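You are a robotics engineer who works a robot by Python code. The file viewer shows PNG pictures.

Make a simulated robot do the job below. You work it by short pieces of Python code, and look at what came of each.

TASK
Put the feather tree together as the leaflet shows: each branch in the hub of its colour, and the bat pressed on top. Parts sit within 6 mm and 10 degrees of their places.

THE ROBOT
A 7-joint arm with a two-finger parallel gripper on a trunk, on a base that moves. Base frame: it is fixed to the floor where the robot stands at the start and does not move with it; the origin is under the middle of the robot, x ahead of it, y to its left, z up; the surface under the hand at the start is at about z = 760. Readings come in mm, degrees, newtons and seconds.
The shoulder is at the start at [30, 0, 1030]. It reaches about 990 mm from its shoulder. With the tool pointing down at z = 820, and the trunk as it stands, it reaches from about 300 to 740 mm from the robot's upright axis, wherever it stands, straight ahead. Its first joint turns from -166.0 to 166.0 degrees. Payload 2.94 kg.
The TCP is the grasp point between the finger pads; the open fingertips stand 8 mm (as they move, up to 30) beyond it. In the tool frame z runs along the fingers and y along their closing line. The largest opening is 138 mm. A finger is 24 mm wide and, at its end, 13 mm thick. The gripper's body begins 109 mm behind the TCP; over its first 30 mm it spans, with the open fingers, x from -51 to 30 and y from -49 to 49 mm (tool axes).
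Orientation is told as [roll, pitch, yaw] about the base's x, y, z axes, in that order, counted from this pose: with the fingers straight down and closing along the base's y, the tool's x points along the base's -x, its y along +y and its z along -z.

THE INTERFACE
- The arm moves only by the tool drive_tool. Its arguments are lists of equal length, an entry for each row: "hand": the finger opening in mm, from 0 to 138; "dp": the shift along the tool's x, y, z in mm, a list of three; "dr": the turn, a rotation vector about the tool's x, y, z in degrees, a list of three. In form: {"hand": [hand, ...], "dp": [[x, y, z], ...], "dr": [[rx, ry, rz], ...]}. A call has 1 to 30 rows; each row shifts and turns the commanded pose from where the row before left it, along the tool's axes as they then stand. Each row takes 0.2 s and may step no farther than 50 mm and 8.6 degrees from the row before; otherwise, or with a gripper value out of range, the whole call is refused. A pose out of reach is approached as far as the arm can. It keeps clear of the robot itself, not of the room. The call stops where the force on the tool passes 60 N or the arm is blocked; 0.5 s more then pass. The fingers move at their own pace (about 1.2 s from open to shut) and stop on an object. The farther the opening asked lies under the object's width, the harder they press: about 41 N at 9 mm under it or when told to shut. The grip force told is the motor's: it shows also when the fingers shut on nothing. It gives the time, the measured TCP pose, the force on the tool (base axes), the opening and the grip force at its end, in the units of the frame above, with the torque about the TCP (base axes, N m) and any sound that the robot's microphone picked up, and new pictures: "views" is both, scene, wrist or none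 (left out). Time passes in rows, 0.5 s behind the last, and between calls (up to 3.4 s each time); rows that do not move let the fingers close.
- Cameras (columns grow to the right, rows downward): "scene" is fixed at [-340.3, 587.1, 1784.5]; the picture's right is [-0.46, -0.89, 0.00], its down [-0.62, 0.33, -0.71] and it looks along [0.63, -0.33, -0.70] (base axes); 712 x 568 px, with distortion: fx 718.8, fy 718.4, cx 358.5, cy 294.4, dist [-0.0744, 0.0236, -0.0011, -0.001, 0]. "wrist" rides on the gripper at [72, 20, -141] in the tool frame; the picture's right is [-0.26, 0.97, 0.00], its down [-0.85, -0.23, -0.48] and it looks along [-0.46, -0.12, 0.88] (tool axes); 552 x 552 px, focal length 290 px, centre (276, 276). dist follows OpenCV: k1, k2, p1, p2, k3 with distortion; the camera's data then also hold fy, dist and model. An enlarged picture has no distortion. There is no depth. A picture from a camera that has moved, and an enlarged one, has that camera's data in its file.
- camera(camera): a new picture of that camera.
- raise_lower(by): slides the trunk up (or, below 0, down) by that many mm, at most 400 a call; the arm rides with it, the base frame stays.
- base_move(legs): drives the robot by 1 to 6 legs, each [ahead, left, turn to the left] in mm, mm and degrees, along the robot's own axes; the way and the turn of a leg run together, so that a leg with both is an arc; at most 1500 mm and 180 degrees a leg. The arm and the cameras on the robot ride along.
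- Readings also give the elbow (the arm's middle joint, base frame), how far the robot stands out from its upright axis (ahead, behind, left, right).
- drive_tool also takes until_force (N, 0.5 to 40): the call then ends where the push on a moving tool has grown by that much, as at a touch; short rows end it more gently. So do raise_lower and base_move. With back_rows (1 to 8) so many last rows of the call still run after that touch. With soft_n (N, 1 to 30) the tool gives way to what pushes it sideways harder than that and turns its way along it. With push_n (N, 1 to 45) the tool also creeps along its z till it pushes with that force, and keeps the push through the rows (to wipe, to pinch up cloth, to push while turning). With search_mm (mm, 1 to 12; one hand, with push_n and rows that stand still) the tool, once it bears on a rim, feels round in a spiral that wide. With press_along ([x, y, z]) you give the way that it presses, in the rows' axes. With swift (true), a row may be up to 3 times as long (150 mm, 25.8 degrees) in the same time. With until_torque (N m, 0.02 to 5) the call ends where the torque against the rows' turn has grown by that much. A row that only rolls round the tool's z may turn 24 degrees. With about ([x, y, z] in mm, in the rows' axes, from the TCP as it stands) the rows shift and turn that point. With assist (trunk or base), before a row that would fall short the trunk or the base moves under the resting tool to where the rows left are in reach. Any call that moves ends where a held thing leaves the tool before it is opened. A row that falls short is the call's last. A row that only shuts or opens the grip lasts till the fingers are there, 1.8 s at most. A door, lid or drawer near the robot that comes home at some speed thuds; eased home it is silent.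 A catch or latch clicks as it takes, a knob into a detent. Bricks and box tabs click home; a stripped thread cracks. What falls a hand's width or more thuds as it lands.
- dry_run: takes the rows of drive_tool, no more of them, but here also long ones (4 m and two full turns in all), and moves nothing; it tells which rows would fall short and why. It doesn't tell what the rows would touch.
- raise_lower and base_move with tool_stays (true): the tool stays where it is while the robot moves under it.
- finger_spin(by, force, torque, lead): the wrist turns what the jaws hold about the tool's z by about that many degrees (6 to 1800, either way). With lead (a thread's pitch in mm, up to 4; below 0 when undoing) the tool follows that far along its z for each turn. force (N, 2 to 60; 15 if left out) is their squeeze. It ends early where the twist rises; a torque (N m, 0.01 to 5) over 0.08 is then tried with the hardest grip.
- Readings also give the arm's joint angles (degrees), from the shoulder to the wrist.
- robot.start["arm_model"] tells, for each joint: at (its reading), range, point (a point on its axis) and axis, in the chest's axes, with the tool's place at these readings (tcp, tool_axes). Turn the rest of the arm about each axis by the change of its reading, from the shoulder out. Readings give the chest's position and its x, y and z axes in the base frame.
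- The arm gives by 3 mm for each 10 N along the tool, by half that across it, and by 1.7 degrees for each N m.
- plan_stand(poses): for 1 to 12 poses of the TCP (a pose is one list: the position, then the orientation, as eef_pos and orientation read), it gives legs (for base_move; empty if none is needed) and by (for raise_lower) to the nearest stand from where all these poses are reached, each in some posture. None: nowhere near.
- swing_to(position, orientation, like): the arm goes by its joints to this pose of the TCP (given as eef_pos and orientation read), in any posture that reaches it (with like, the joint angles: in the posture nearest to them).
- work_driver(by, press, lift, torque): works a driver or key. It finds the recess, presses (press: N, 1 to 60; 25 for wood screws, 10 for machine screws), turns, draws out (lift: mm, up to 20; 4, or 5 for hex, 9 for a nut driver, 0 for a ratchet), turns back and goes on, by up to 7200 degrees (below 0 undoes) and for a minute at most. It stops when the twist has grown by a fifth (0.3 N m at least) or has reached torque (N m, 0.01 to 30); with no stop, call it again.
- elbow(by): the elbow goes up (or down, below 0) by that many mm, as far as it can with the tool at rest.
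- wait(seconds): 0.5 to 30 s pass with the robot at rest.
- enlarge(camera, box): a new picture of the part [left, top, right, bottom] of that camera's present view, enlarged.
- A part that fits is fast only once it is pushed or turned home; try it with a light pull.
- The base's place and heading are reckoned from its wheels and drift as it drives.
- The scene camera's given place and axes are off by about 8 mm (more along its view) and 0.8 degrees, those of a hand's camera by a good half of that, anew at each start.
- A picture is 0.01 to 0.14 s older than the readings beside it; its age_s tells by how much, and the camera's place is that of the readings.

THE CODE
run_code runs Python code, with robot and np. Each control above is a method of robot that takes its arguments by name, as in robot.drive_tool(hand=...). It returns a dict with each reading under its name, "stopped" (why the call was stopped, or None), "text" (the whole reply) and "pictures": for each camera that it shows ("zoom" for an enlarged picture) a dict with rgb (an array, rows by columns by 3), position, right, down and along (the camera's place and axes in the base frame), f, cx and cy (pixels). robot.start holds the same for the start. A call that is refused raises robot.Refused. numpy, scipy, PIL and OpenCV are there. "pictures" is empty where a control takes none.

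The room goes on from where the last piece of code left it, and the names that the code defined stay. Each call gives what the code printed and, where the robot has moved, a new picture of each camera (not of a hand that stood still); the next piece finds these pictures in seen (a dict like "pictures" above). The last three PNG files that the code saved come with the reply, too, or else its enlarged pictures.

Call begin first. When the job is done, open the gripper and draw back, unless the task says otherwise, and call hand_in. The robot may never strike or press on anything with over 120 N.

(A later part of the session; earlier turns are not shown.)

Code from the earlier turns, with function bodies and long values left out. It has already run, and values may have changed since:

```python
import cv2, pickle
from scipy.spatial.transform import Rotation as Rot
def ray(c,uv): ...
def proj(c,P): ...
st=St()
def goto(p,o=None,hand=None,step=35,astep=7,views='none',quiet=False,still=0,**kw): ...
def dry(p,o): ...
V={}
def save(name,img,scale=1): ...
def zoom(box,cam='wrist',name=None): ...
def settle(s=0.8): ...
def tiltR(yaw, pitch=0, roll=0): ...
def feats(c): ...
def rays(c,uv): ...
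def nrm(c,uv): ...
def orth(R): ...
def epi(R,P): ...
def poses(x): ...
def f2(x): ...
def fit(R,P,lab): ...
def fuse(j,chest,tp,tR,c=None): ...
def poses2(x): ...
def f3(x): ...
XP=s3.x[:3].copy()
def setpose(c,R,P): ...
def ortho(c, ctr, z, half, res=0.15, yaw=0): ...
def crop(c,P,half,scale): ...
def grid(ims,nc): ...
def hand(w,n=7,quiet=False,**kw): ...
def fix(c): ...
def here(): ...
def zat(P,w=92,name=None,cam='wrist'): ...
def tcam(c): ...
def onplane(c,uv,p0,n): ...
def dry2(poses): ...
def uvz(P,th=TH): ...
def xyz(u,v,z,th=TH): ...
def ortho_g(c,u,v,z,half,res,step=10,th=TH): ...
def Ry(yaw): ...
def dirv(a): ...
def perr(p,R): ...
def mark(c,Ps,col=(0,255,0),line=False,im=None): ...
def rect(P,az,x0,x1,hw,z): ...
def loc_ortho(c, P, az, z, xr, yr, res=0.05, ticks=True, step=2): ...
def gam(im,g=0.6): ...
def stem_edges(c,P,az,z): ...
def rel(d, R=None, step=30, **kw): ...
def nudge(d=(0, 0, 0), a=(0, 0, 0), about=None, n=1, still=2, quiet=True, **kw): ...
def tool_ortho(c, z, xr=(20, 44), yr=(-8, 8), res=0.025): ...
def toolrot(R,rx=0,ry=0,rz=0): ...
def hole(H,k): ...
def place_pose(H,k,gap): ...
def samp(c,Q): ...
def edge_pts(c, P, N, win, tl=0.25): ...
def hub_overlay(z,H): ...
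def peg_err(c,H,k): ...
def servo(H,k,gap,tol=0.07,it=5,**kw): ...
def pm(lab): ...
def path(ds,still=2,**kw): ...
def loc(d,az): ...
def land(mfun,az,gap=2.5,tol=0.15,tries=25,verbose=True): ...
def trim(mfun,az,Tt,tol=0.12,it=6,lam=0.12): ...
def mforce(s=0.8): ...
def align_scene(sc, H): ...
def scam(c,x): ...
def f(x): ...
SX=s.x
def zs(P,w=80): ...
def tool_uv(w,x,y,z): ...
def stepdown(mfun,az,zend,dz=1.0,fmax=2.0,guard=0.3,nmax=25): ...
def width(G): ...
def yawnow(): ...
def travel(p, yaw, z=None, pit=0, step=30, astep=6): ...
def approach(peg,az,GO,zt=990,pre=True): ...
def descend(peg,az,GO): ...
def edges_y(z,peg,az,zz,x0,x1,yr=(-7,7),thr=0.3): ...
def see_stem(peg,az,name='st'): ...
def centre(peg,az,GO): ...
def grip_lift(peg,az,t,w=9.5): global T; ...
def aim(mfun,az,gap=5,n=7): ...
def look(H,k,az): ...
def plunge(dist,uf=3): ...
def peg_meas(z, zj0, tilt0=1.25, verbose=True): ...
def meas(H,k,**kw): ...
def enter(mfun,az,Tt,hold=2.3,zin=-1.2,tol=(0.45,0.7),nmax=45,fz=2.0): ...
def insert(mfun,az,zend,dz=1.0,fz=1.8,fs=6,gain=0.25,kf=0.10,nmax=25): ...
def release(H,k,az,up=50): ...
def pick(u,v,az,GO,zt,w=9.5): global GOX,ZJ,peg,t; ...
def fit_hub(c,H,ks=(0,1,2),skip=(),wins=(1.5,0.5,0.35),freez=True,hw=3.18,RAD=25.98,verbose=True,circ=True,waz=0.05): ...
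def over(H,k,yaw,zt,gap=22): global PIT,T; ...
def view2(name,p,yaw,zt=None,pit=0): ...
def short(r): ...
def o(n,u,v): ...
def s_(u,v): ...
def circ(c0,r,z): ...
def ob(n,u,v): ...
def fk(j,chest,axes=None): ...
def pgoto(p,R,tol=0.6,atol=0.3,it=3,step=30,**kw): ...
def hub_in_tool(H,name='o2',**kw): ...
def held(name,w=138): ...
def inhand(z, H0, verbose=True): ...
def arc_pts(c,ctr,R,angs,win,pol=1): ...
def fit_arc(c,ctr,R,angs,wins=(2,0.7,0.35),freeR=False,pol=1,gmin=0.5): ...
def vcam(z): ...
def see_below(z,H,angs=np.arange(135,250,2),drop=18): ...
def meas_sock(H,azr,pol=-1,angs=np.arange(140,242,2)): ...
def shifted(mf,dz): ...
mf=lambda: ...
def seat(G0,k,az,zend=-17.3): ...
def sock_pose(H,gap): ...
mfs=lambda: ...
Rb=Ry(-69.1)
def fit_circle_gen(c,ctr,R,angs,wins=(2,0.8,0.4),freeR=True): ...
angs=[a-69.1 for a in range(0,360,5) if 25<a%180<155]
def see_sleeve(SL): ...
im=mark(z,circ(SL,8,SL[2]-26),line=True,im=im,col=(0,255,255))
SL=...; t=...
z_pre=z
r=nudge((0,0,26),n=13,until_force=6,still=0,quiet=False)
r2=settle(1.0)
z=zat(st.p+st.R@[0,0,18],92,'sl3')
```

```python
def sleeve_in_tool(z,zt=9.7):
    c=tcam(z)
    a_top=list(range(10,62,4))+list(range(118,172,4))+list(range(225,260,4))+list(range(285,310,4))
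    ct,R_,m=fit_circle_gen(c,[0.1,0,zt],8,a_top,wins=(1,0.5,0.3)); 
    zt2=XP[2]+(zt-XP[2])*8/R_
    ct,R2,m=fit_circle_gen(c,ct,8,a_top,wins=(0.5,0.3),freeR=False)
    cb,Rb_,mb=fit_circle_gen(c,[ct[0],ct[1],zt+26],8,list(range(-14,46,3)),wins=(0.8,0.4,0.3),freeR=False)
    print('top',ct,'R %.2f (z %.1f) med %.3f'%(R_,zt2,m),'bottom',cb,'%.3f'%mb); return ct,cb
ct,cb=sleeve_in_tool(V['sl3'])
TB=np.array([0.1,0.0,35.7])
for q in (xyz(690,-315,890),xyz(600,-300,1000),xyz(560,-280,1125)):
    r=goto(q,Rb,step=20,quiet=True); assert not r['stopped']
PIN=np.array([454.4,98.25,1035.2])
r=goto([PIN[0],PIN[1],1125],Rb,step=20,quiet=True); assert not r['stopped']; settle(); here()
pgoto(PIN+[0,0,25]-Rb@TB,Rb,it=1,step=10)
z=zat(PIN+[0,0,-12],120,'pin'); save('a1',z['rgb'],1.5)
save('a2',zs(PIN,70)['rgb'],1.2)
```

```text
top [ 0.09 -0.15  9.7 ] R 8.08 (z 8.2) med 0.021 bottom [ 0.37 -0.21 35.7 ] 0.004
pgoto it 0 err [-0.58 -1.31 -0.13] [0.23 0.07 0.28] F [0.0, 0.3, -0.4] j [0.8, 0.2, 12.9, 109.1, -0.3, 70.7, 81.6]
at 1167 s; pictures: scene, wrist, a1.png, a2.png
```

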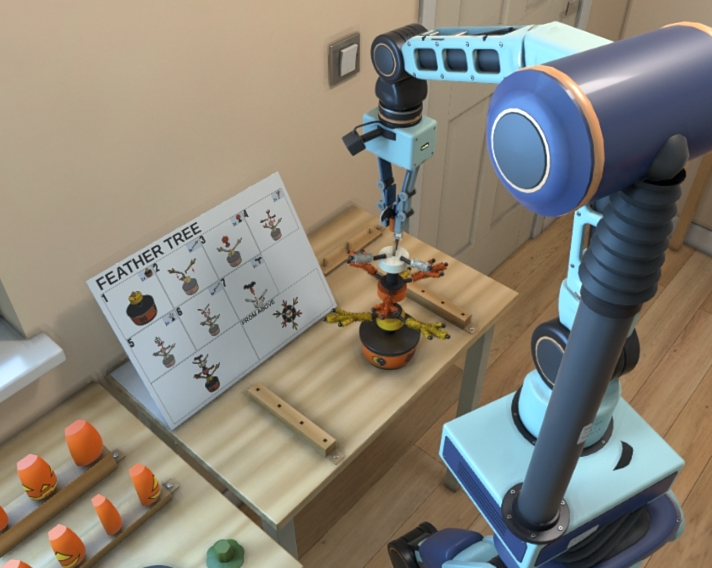

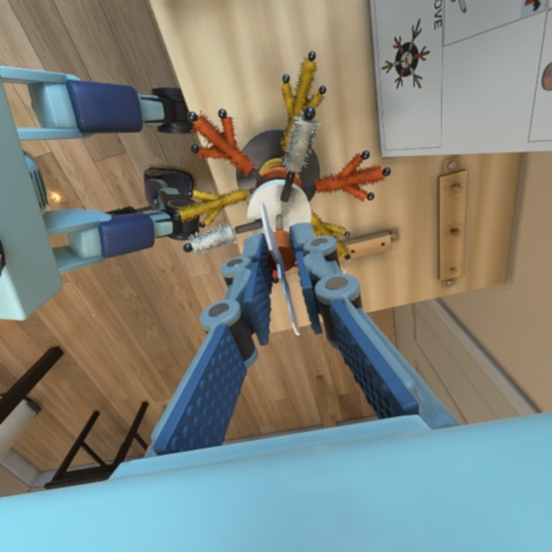

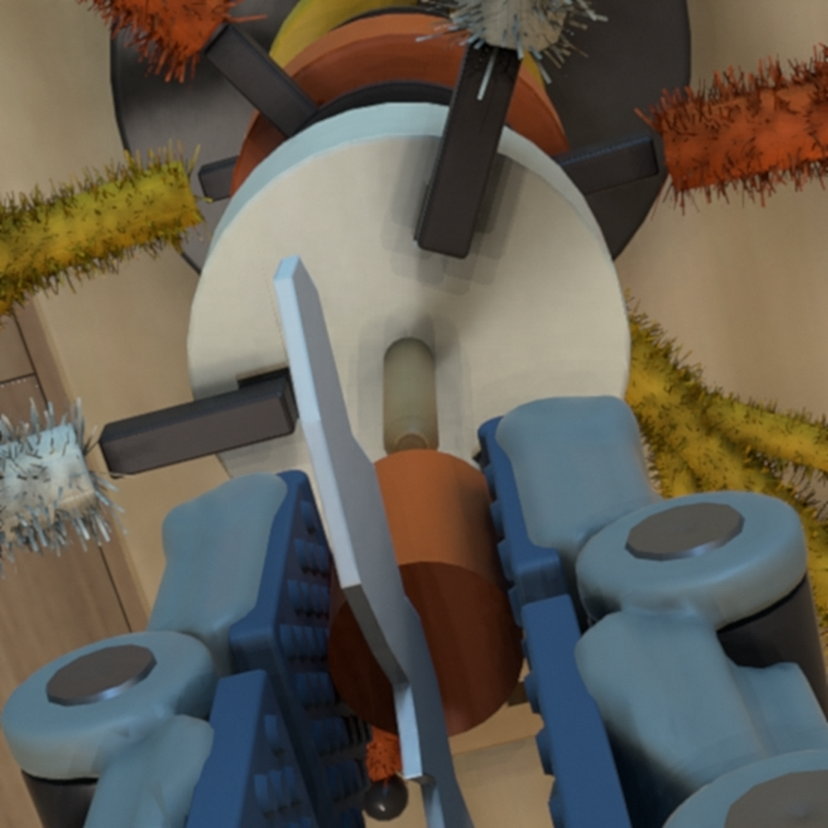

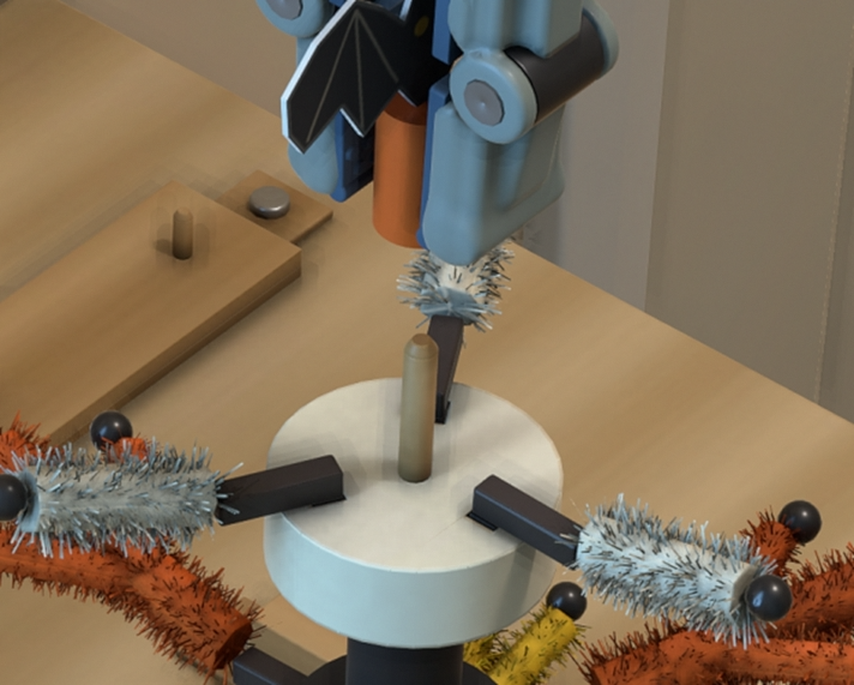

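```python
HC=np.array([454.4,98.25,1005.1])
rim_angs=[a for a in range(20,205,3) if not (68<a<95)]
def meas_pin(show=False,c0=None):
    global HC
    z=zat(HC+dirv(111)*5,100,'pin'); c=HC.copy() if c0 is None else c0.copy()
    # rim: polarity-free but start near; first by the pin foot
    ct,R_,m=fit_circle_gen(z,c,25.98,rim_angs,wins=(2.0,0.9,0.45,0.3))
    o_=z['position']; s=25.98/R_; ct=o_+(ct-o_)*s
    ct2,_,m2=fit_circle_gen(z,ct,25.98,rim_angs,wins=(0.3,),freeR=False)
    pf,_,mp=fit_circle_gen(z,ct2,3.0,list(range(25,190,6)),wins=(0.6,0.3),freeR=False)
    tip=z['tp']+z['tR']@TB
    if show:
        im=mark(z,circ(ct2,25.98,ct2[2]),line=True); im=mark(z,circ(ct2,3,ct2[2]),line=True,im=im); im=mark(z,circ(ct2,3,ct2[2]+27),line=True,im=im,col=(255,255,0))
        im=mark(z,circ(tip,8,tip[2]),line=True,im=im,col=(0,255,255)); save('a1',im,1.6)
        print('rim',ct2,'med',m2.round(3),'pin foot',pf-ct2,mp.round(3))
    if m2<0.08 and np.linalg.norm(ct2-HC)<4: HC=0.5*(HC+ct2)
    else: print('  poor fit',ct2,m2)
    d=tip-(ct2+[0,0,30]); a=Rot.from_matrix(z['tR']@Rb.T).as_rotvec(degrees=True)
    return d,a,ct2
d,a,c=meas_pin(True); print(loc(d,20.9),a)
```

```text
rim [ 454.2    98.67 1004.85] med 0.045 pin foot [ 0.11 -0.23  0.  ] 0.007
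[ 1.03  0.41 25.48] [-0.23 -0.07 -0.28]
at 1167 s; pictures: a1.png
```

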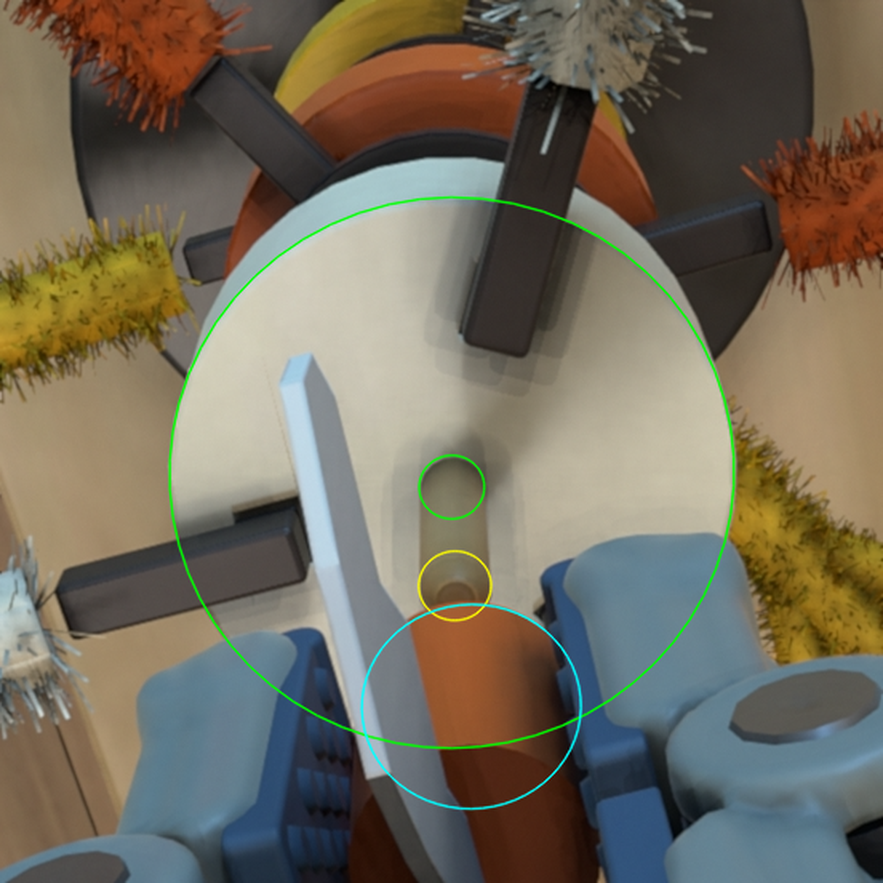

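```python
TB=np.array([0.55,-0.1,35.1])
def mfb():
    d,a,c=meas_pin(); return d-[0.05,-0.1,0],a,c
for i in range(12):
    d,a,c=mfb(); l=loc(d,20.9); print(l,a,c)
    if l[2]<4.2 and np.hypot(l[0],l[1])<0.5: break
    if l[2]>4.2: nudge(np.r_[-0.7*d[:2],-min(7,l[2]-3.2)],n=2,still=0)
    else: nudge(np.r_[-0.6*d[:2],0],still=1)
    Fm=mforce(0.6)
    assert np.linalg.norm(Fm)<1.5, Fm
d,a,c=meas_pin(True)
s_=zs(c+[0,0,30],50); tip=c+[0,0,30]+d
im=mark(s_,circ(c,3,c[2]),line=True); im=mark(s_,circ(c,3,c[2]+27),line=True,im=im,col=(255,255,0)); im=mark(s_,circ(tip,8,tip[2]),line=True,im=im,col=(0,255,255))
save('a2',im,1.3); save('a3',s_['rgb'],1.3)
```

```text
[ 0.93  0.97 26.04] [-0.23 -0.07 -0.28] [ 454.2    98.67 1004.88]
[ 0.32  0.25 19.71] [-0.26 -0.06 -0.28] [ 454.27   98.96 1005.02]
[ 0.12  0.25 12.27] [-0.21 -0.06 -0.26] [ 453.92   98.4  1005.11]
[0.22 0.21 4.78] [-0.21 -0.02 -0.3 ] [ 453.99   98.73 1004.87]
[0.17 0.21 3.68] [-0.22 -0.08 -0.29] [ 454.39   98.44 1004.95]
rim [ 454.41   98.43 1005.03] med 0.062 pin foot [ 0.06 -0.14  0.  ] 0.009
at 1172 s; pictures: scene, wrist, a1.png, a2.png, a3.png
```

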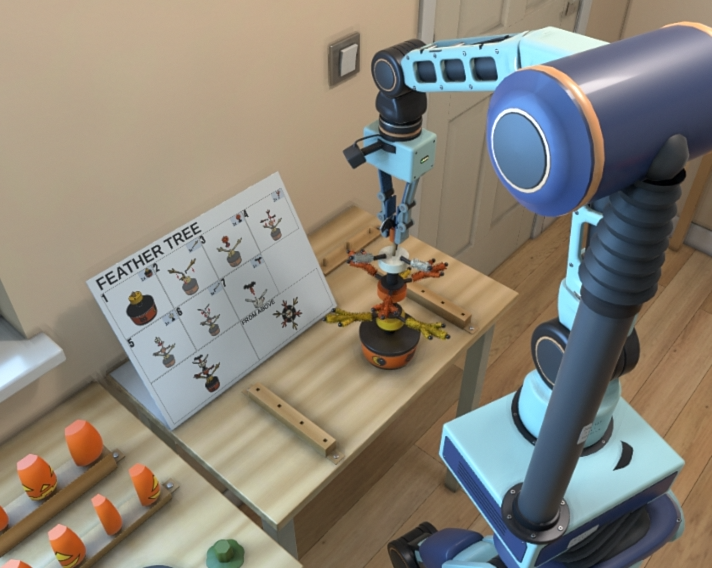

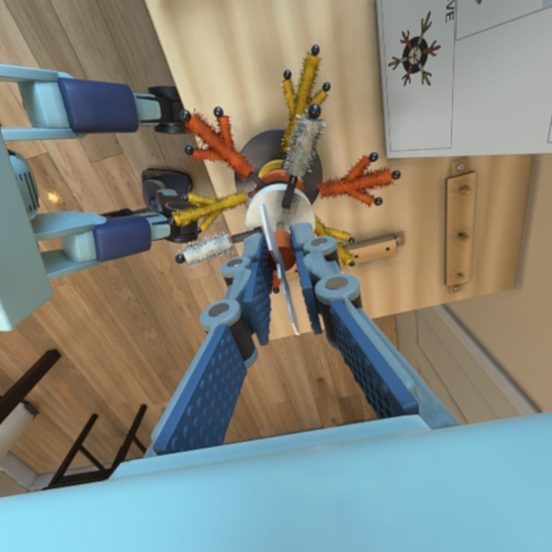

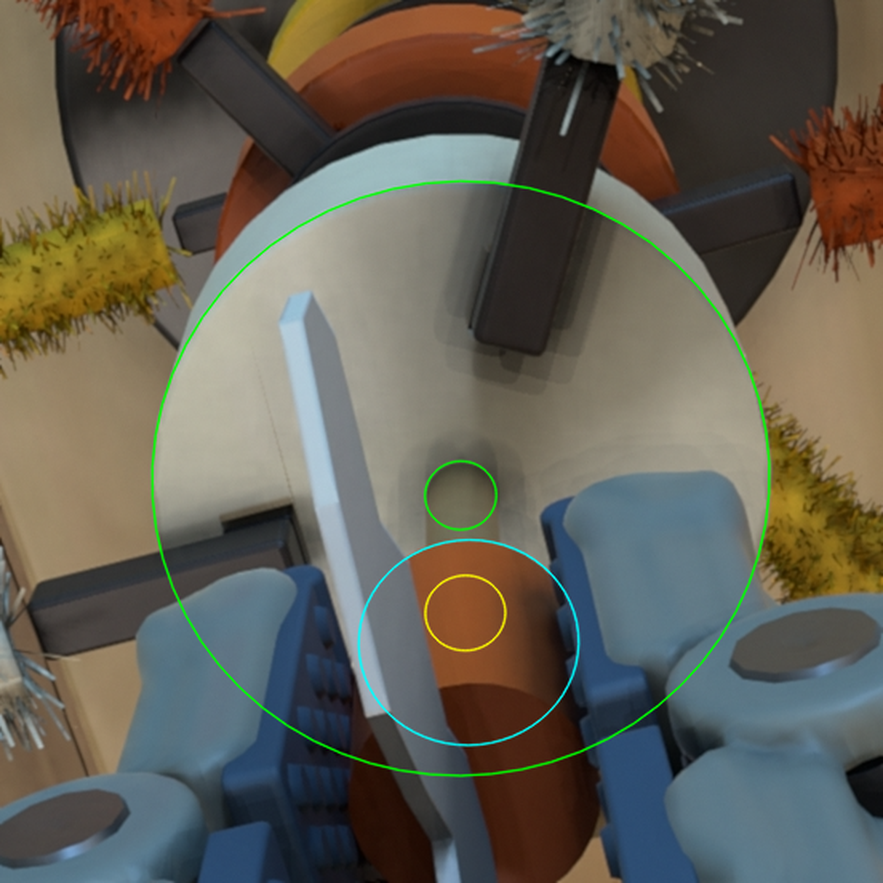

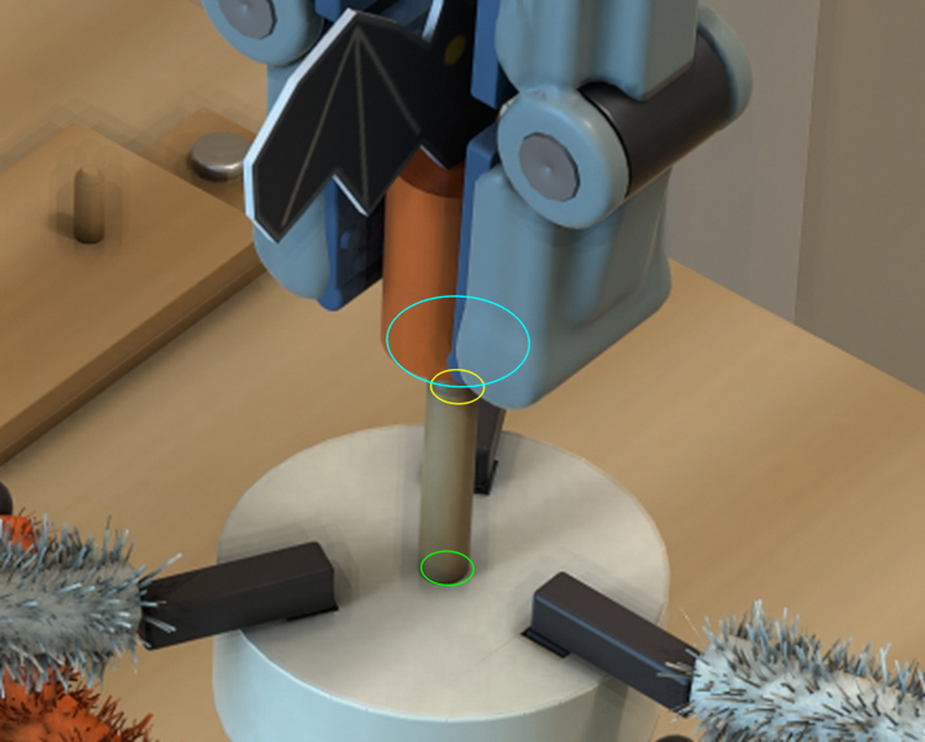

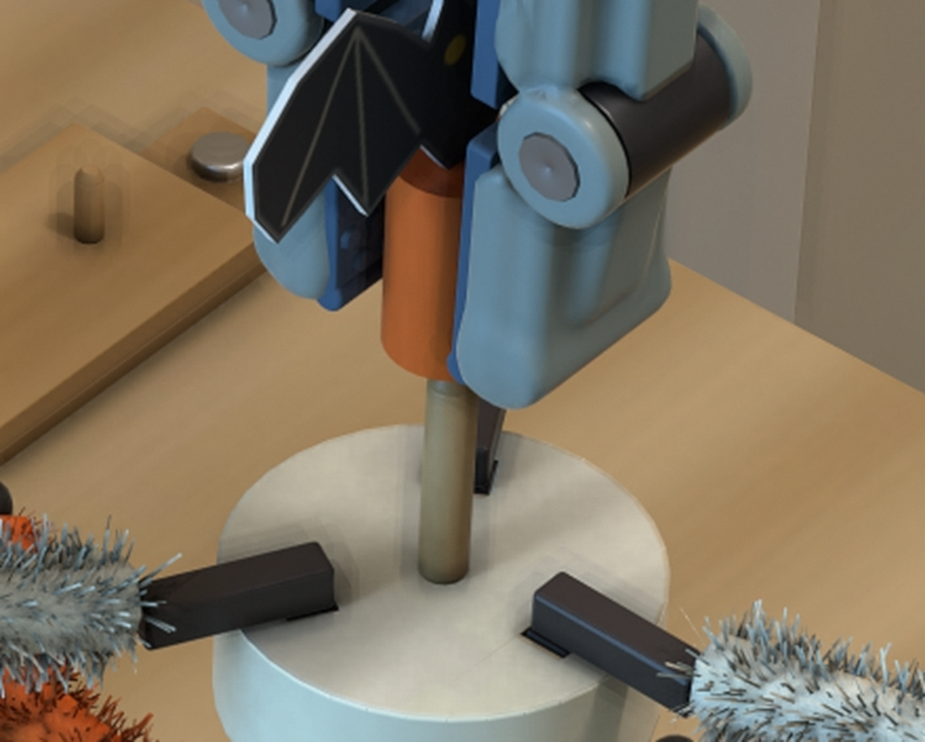

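```python
HC0=np.array([454.2,98.6,1005.0])
def bstep(dz=1.0,gain=0.3,kf=0.12):
    global dB,FB
    c_=-gain*dB[:2]+kf*FB[:2]*(np.hypot(*FB[:2])>0.7)
    nudge((c_[0],c_[1],-dz),still=0); FB=mforce(); d,a,c=mfb()
    e=(c-HC0)*[1,1,0]; dB=d+0.6*e*(np.linalg.norm(e)>0.8)
    print('  d',loc(d,20.9),'hub moved',loc(c-HC0,20.9),'rot',loc(a,20.9),'F',loc(FB,20.9),'tcp z',st.last['eef_pos'][2],'gf',st.last['gripper_force'], st.last.get('sound',''))
    return d
dB=mfb()[0]; FB=mforce()
for i in range(28):
    d=bstep()
    if FB[2]>2.5 or np.hypot(*FB[:2])>2.5 or d[2]<-22: break
d,a,c=meas_pin(True); save('a2',zs(c+[0,0,25],50)['rgb'],1.3)
```

```text
d [0.2  0.19 2.58] hub moved [0.03 0.4  0.23] rot [-0.22  0.08 -0.23] F [ 0.13  0.42 -0.04] tcp z 1071.9 gf 14.7 
  d [0.16 0.24 1.57] hub moved [-0.17  0.41  0.15] rot [-0.27  0.   -0.28] F [-0.01 -0.13  0.16] tcp z 1070.2 gf 14.5 
  d [ 0.22  0.19 -0.22] hub moved [-0.37  0.41  0.65] rot [-0.24  0.04 -0.28] F [-0.04  0.15 -0.33] tcp z 1070.1 gf 14.5 
  d [ 0.24  0.21 -1.1 ] hub moved [-0.21  0.18  0.66] rot [-0.25  0.   -0.27] F [ 0.03 -0.02 -0.29] tcp z 1069.0 gf 15.0 
  d [ 0.22  0.18 -1.28] hub moved [-0.21  0.21  0.84] rot [-0.25  0.   -0.27] F [ 0.21 -0.37 -0.02] tcp z 1069.0 gf 14.7 
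  d [-0.23 -0.05 -2.87] hub moved [-0.1   0.55  0.48] rot [-0.23  0.06 -0.25] F [-0.42 -0.07 -0.04] tcp z 1066.1 gf 14.6 
  d [-0.21 -0.04 -2.76] hub moved [-0.12  0.55  0.37] rot [-0.23  0.06 -0.25] F [-0.04  0.11 -0.08] tcp z 1066.1 gf 14.5 
  d [ 0.3  -0.69 -4.49] hub moved [-0.38  0.22  0.65] rot [-0.21  0.04 -0.34] F [-0.15  0.07 -0.34] tcp z 1065.7 gf 14.4 
  d [-0.28 -0.08 -5.68] hub moved [-0.43  0.27  0.58] rot [-0.21  0.04 -0.27] F [ 0.01  0.14 -0.3 ] tcp z 1063.8 gf 14.3 
  d [-0.29 -0.1  -6.73] hub moved [-0.18  0.62  0.79] rot [-0.21  0.02 -0.26] F [ 0.1  -0.04 -0.01] tcp z 1063.9 gf 14.8 
  d [ 0.28  0.09 -7.65] hub moved [0.1  0.53 0.55] rot [-0.25  0.02 -0.32] F [-0.1  -0.01 -0.03] tcp z 1061.3 gf 14.7 
  d [ 0.28  0.07 -8.67] hub moved [0.3  0.41 0.82] rot [-0.24  0.02 -0.29] F [-0.06  0.01  0.06] tcp z 1061.2 gf 14.8 
  d [ 0.28  0.05 -8.7 ] hub moved [0.31 0.43 0.86] rot [-0.24  0.02 -0.29] F [-0.08  0.03 -0.04] tcp z 1061.2 gf 13.9 
  d [-0.31 -0.12 -9.77] hub moved [-0.35  0.48  0.6 ] rot [-0.26  0.   -0.24] F [-0.07 -0.51 -0.27] tcp z 1059.3 gf 14.2 
  d [ -0.3   -0.13 -11.81] hub moved [-0.31  0.37  1.13] rot [-0.23  0.05 -0.29] F [-0.01 -0.13  0.  ] tcp z 1058.4 gf 14.0 
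  d [ -0.27  -0.08 -12.64] hub moved [-0.16  0.52  0.6 ] rot [-0.2   0.05 -0.3 ] F [ 0.44 -0.04  0.03] tcp z 1057.5 gf 14.5 
  d [ -0.41  -0.58 -13.64] hub moved [-0.79  0.21  0.31] rot [-0.23  0.04 -0.29] F [ 0.1  -0.21 -0.29] tcp z 1055.4 gf 14.7 
  d [ -0.29  -0.84 -15.77] hub moved [-0.09 -0.15  1.36] rot [-0.23  0.05 -0.28] F [0.49 0.22 0.14] tcp z 1055.2 gf 14.2 
  d [ -0.42  -0.58 -16.26] hub moved [-0.12 -0.04  0.73] rot [-0.25 -0.01 -0.28] F [ 0.05  0.31 -0.27] tcp z 1052.6 gf 14.6 
  d [  0.28  -0.68 -17.52] hub moved [0.09 0.01 0.7 ] rot [-0.22  0.03 -0.32] F [-0.3   0.15 -0.44] tcp z 1051.9 gf 14.4 
  d [  0.28  -0.68 -17.52] hub moved [0.09 0.01 0.71] rot [-0.22  0.03 -0.32] F [-0.21 -0.06 -0.32] tcp z 1051.9 gf 14.5 
  d [ -0.26  -0.09 -18.55] hub moved [0.11 0.67 0.78] rot [-0.22  0.02 -0.28] F [ 0.02  0.03 -0.1 ] tcp z 1051.2 gf 14.4 
  d [  0.21   0.01 -19.31] hub moved [0.13 0.6  1.12] rot [-0.27 -0.02 -0.35] F [-0.19  0.21  0.15] tcp z 1051.4 gf 13.7 
  d [  0.2   -0.08 -19.36] hub moved [-0.35  1.01  0.92] rot [-0.32  0.02 -0.29] F [-0.32 -0.14  4.91] tcp z 1051.4 gf 14.2 
rim [ 453.51   99.44 1005.98] med 0.026 pin foot [-0.79  0.42  0.  ] 0.0
at 1203 s; pictures: scene, wrist, a1.png, a2.png
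```

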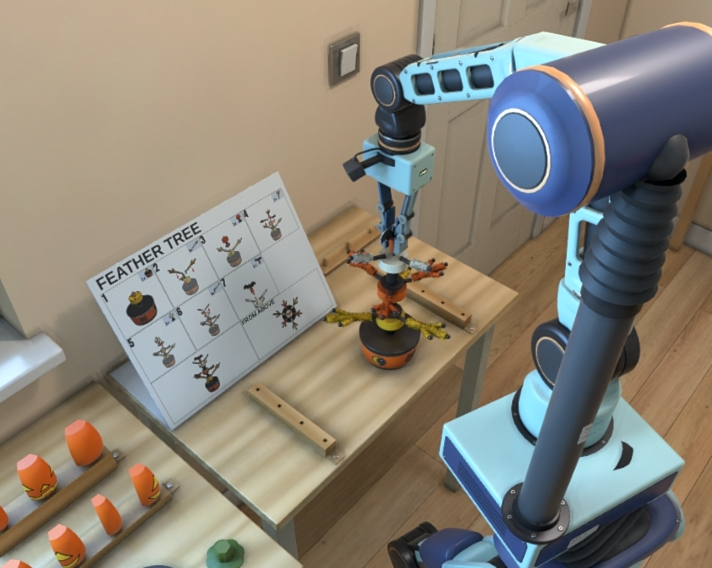

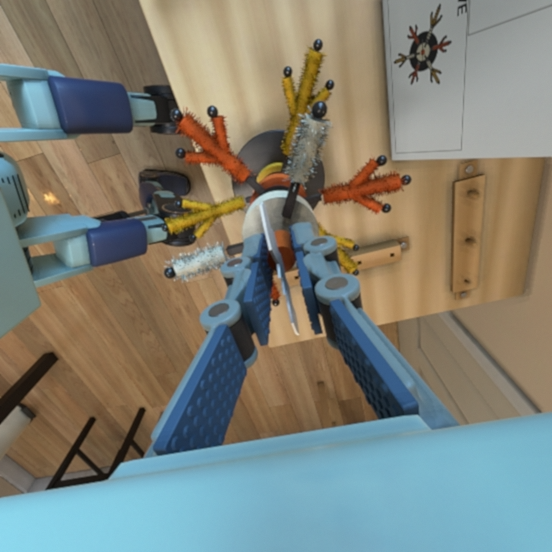

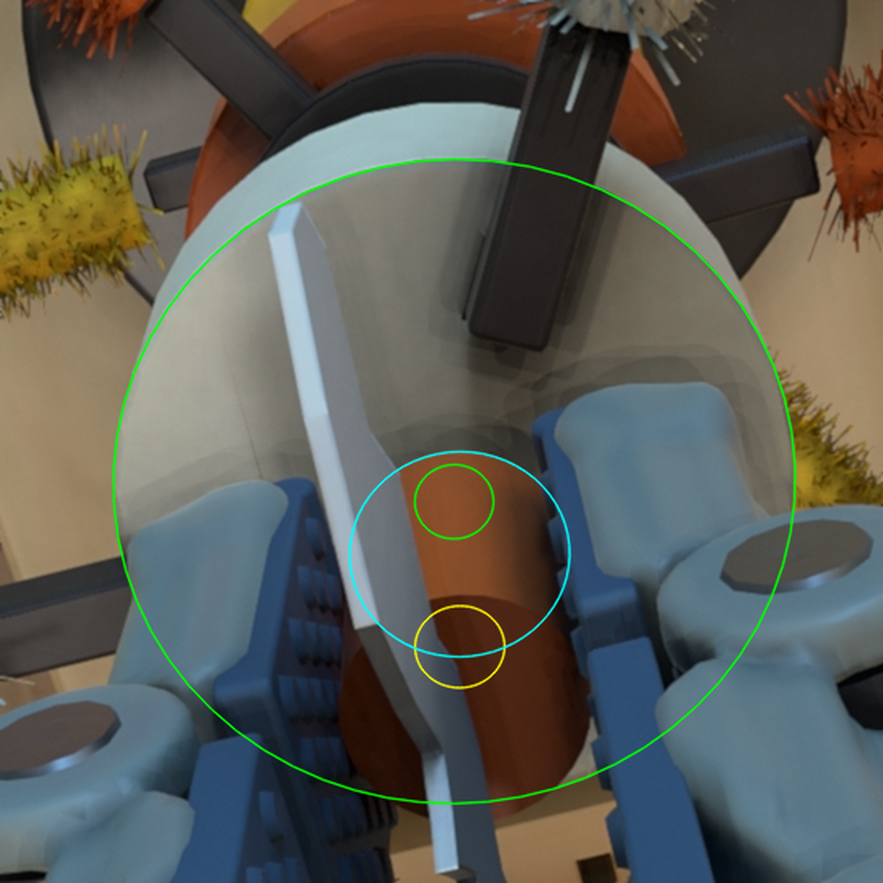

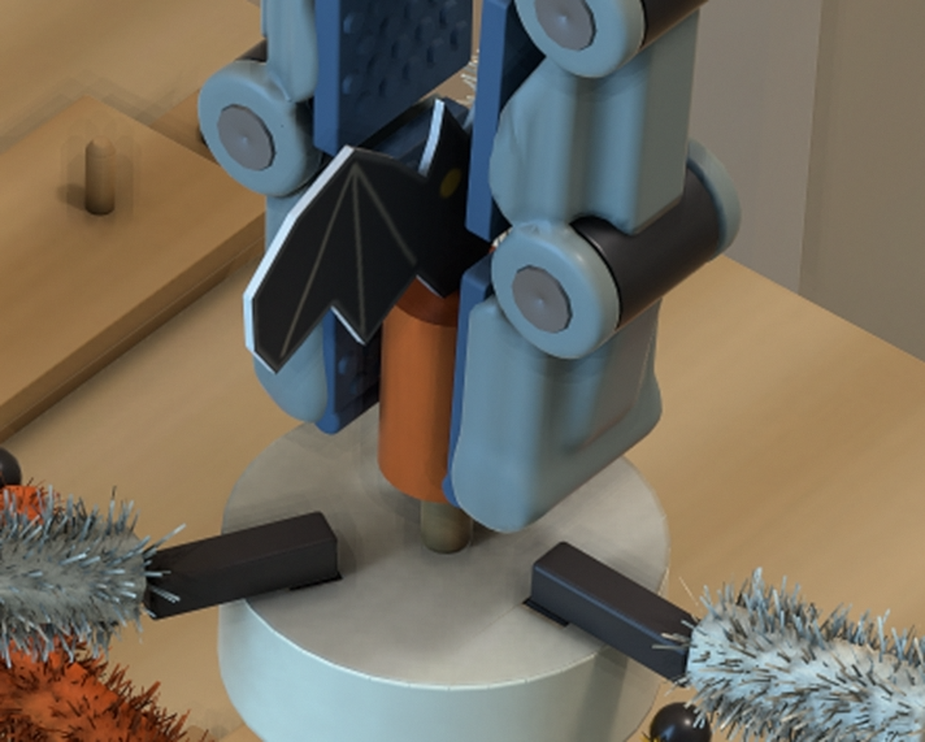

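```python
hand(9,5,quiet=True); r=settle(1.0); print('open',r['opening'],'gf',r['gripper_force'],'F',r['mean force'])
def sounds(r): return [l for l in r['text'].splitlines() if any(k in l.lower() for k in ('sound','click','thud','crack','heard','snap','stopp'))]
FB=mforce()
for i in range(9):
    c_=0.12*FB[:2]*(np.hypot(*FB[:2])>0.7)
    r=nudge((c_[0],c_[1],-1.0),still=0); s1=sounds(r); r=settle(0.8); FB=np.array(r['mean force']); d,a,c=mfb()
    print('  d',loc(d,20.9),'hub moved',loc(c-HC0,20.9),'rot',loc(a,20.9),'F',loc(FB,20.9),'tcp z',st.last['eef_pos'][2],'gf',st.last['gripper_force'],s1,sounds(r))
    if FB[2]>18 or np.hypot(*FB[:2])>3: break
ct,cb=sleeve_in_tool(zat(st.p+st.R@[0,0,18],92,'sl4'))
save('a2',zs(HC0+[0,0,25],50)['rgb'],1.3)
```

```text
open 16.0 gf 23.5 F [-0.09, -0.19, 4.68]
  d [  0.22  -0.08 -19.31] hub moved [0.17 0.77 0.9 ] rot [-0.33 -0.08 -0.29] F [-0.36  0.05  4.54] tcp z 1051.3 gf 23.2 [] []
  d [  0.22  -0.09 -19.35] hub moved [0.12 0.75 0.98] rot [-0.33 -0.08 -0.29] F [-0.33  0.03  7.03] tcp z 1051.3 gf 23.4 [] []
  d [  0.22  -0.1  -19.37] hub moved [0.1  0.78 1.04] rot [-0.33 -0.09 -0.29] F [-0.55 -0.11  8.95] tcp z 1051.3 gf 23.2 [] []
  d [  0.23  -0.07 -19.27] hub moved [ 0.92 -0.01  0.38] rot [-0.33 -0.16 -0.29] F [-0.5   0.1  11.55] tcp z 1051.3 gf 23.4 [] []
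  d [  0.22  -0.05 -19.29] hub moved [0.38 0.01 0.54] rot [-0.44 -0.29 -0.35] F [-0.32 -0.31 13.6 ] tcp z 1051.3 gf 23.4 [] []
  d [  0.26  -0.05 -19.26] hub moved [0.51 0.08 0.21] rot [-0.44 -0.32 -0.4 ] F [-0.59 -0.53 16.81] tcp z 1051.2 gf 23.9 [] []
  d [  0.28  -0.08 -19.38] hub moved [0.79 0.07 0.61] rot [-0.21 -0.22 -0.31] F [-1.25 -0.54 17.74] tcp z 1051.2 gf 23.4 [] []
  d [  0.2    0.01 -22.25] hub moved [ 0.48 -0.44 -0.02] rot [-0.18 -0.31 -0.35] F [-0.77 -0.22 15.45] tcp z 1046.7 gf 23.1 [] []
  d [  0.2    0.   -22.26] hub moved [0.55 0.4  0.03] rot [-0.19 -0.32 -0.3 ] F [-0.32 -0.52 17.92] tcp z 1046.7 gf 23.3 [] []
top [-0.55 -0.12  9.7 ] R 9.15 (z -9.0) med 0.000 bottom [-0.73 -0.45 35.7 ] 0.003
at 1217 s; pictures: scene, wrist, a2.png
```

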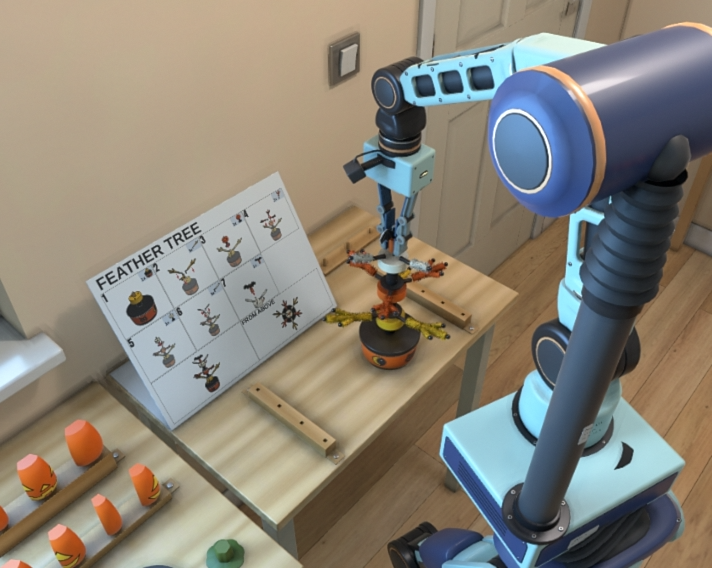

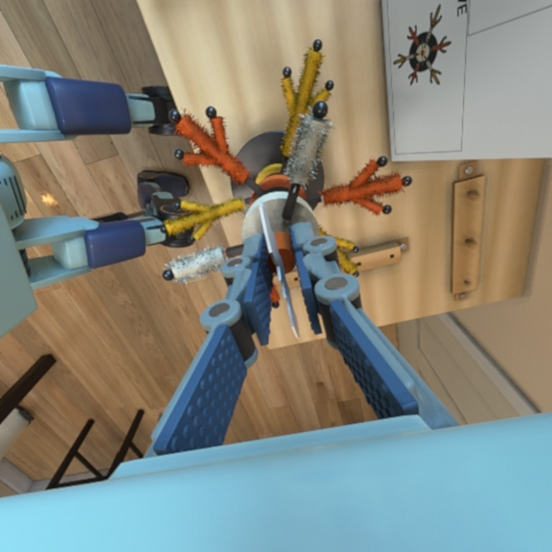

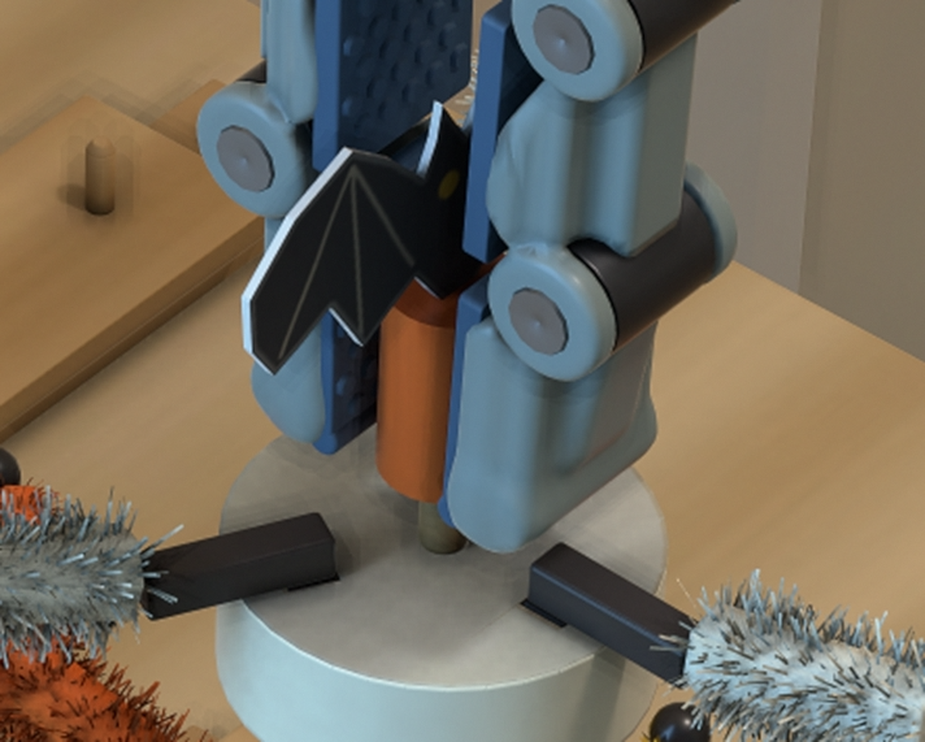

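```python
for i in range(9):
    FB=mforce(0.6); print(loc(FB,20.9), st.last['eef_pos'])
    if FB[2]<2.0: break
    nudge((0,0,min(2.0,max(0.7,(FB[2]-1)*0.3))),still=0)
def leaf(v,s):  # s: distance up the sheet
    n=np.array([0.58,1.0]);n/=np.linalg.norm(n)
    return xyz(614+n[0]*s,v,762+n[1]*s)
c=robot.camera(camera='scene')['pictures']['scene']
for v in (200,230,260):
    for s in (40,60,80): print(v,s,proj(fix(c) if False else c,leaf(v,s)))
```

```text
[-0.61 -0.74 17.57] [455.4, 99.0, 1047.0]
[-0.24 -0.71 13.22] [455.4, 99.2, 1047.0]
[ 0.31 -0.65  8.21] [455.3, 99.4, 1047.0]
[-0.49 -0.27  4.24] [455.7, 99.3, 1047.1]
[ 0.05 -0.44  3.49] [453.2, 99.3, 1047.9]
[ 0.09 -0.5   0.15] [453.2, 99.2, 1047.9]
200 40 [[223.4  354.49]]
200 60 [[218.43 345.39]]
200 80 [[213.41 336.18]]
230 40 [[210.66 364.05]]
230 60 [[205.56 354.9 ]]
230 80 [[200.4  345.63]]
260 40 [[197.63 373.83]]
260 60 [[192.39 364.62]]
260 80 [[187.09 355.31]]
at 1223 s; pictures: scene, wrist
```

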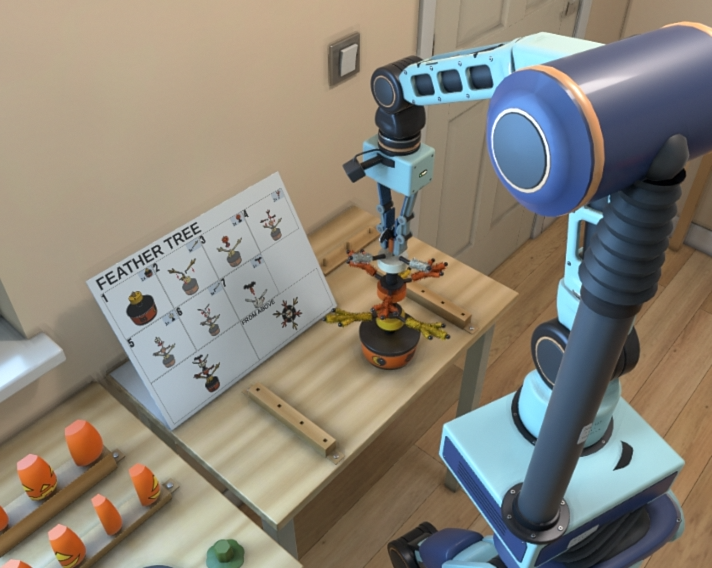

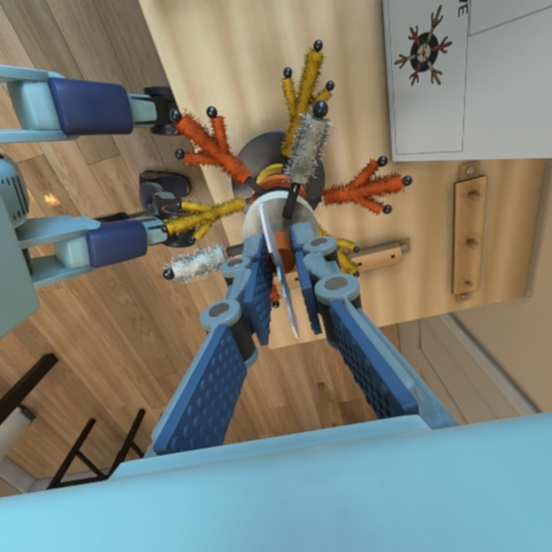

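```python
c=scam(zoom([185,345,230,395],'scene'),SX)
n=np.array([0.58,1.0]);n/=np.linalg.norm(n)
p0=leaf(0,0); nn=np.cross(leaf(1,0)-p0,leaf(0,1)-p0)
def hit(c,uv):
    o_,d_=ray(c,uv); k=((p0-o_)@nn)/(d_@nn); P=uvz(o_+k*d_); return P[1],(P[2]-762)/n[1]
h,w=c['rgb'].shape[:2]; v0,s0=hit(c,(w/2,h/2)); print(v0,s0,h,w)
res=0.1; vs=np.arange(v0+45,v0-45,-res); ss=np.arange(s0+55,s0-55,-res)
Vv,Ss=np.meshgrid(vs,ss); Q=p0+Vv.ravel()[:,None]*(leaf(1,0)-p0)+Ss.ravel()[:,None]*(leaf(0,1)-p0)
uv=(proj(c,Q)-.5).astype(np.float32).reshape(*Vv.shape,2)
im=gam(cv2.remap(c['rgb'],uv[...,0],uv[...,1],cv2.INTER_CUBIC)); save('a1',im); LEAF=im
save('a2',zs(HC0+[0,0,25],50)['rgb'],1.3)
```

```text
217.69625317817378 60.51127454981073 571 712
at 1223 s; pictures: a1.png, a2.png
```

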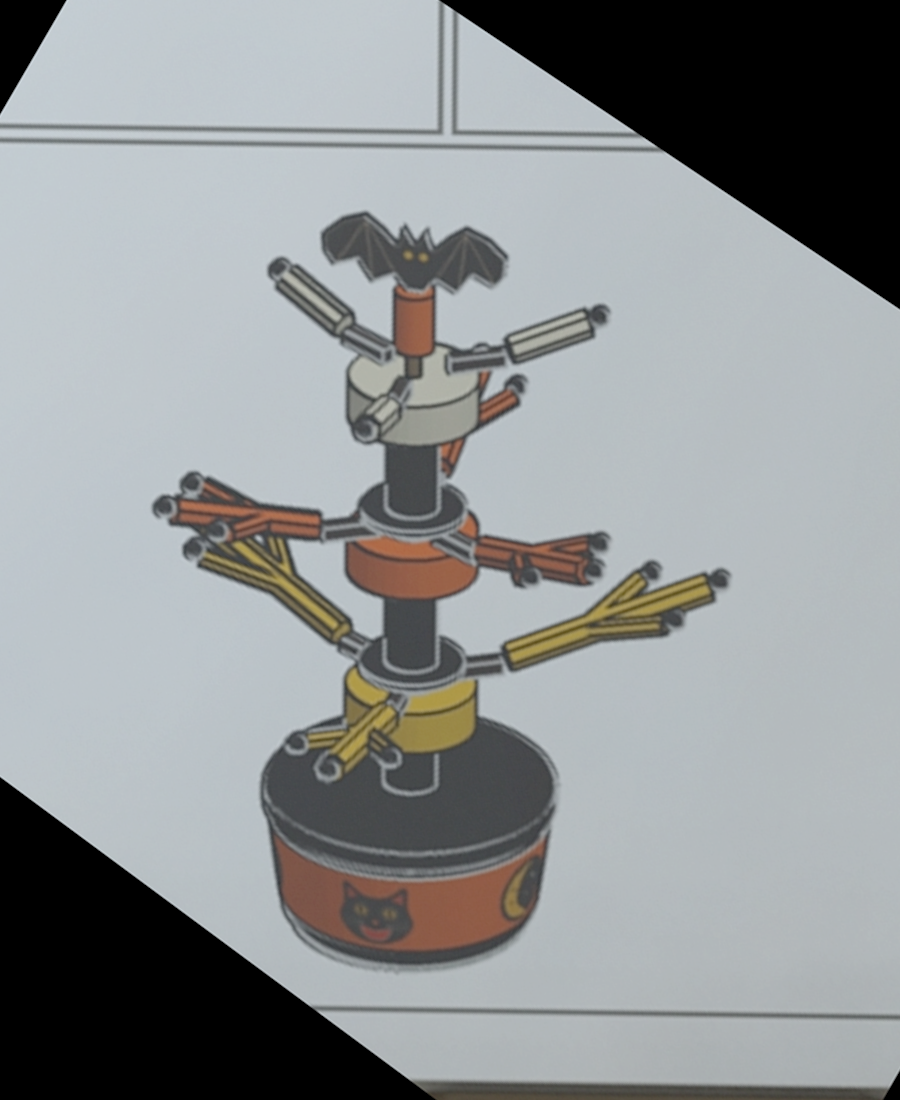

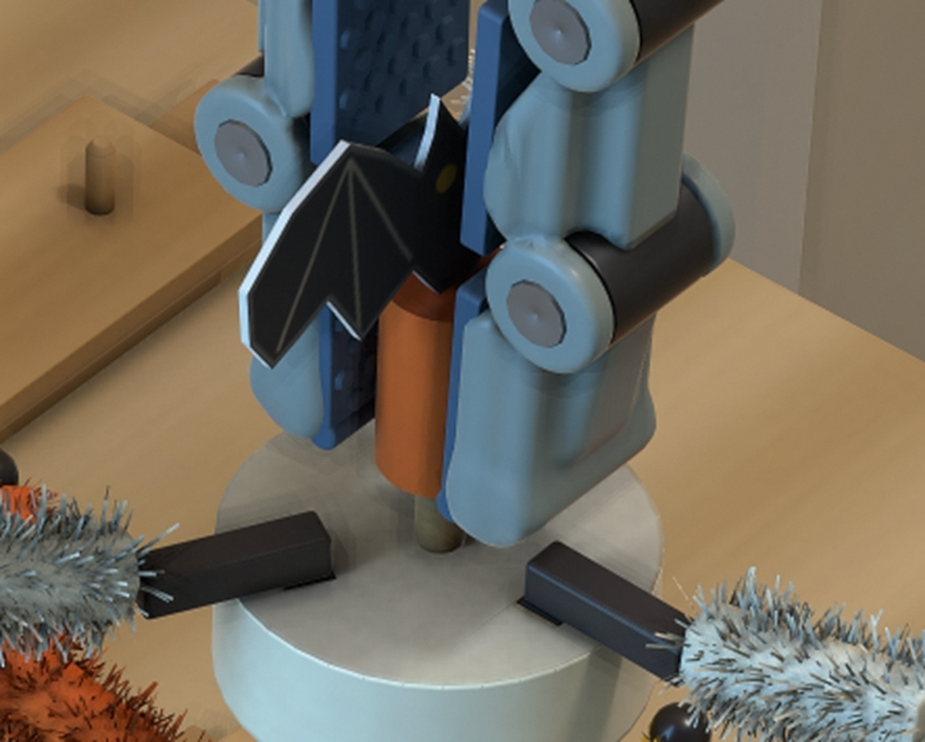

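```python
A0=zs(HC0+[0,0,25],50)
r=nudge((0,0,2.2),n=2,until_force=3,still=0); print(r['text'])
r=settle(1.0); print(r['mean force'],r['eef_pos'])
A1=zs(HC0+[0,0,25],50)
save('a1',np.hstack([A0['rgb'][40:,150:560],A1['rgb'][40:,150:560]]),1.6)
```

```text
time: 1223.8
eef_pos: [454.8, 98.0, 1050.3]
orientation: [0.0, 0.0, -69.4]
contact_force: [-0.2, -0.1, -1.3]
wrist_torque: [0.0, -0.01, 0.0]
opening: 16.0
gripper_force: 24.1
joint angles: [0.6, 2.4, 12.7, 114.5, -0.6, 63.2, 81.8]
elbow: [134.3, 28.6, 1450.5]
joints allow a turn about the tool's z of: [90.0, -250.0]
trunk travel left (down, up): [-311.0, 143.0]
robot x, y, heading: [58.4, 21.4, -0.0]
stands out: [454.0, 283.0, 283.0, 283.0]
chest position: [55.4, 22.2, 1090.8]
chest axes: [[1.0, 0.0003, 0.0], [-0.0003, 1.0, 0.0], [0.0, 0.0, 1.0]]
[0.32, 0.04, -0.49] [455.0, 98.0, 1050.3]
at 1225 s; pictures: scene, wrist, a1.png
```

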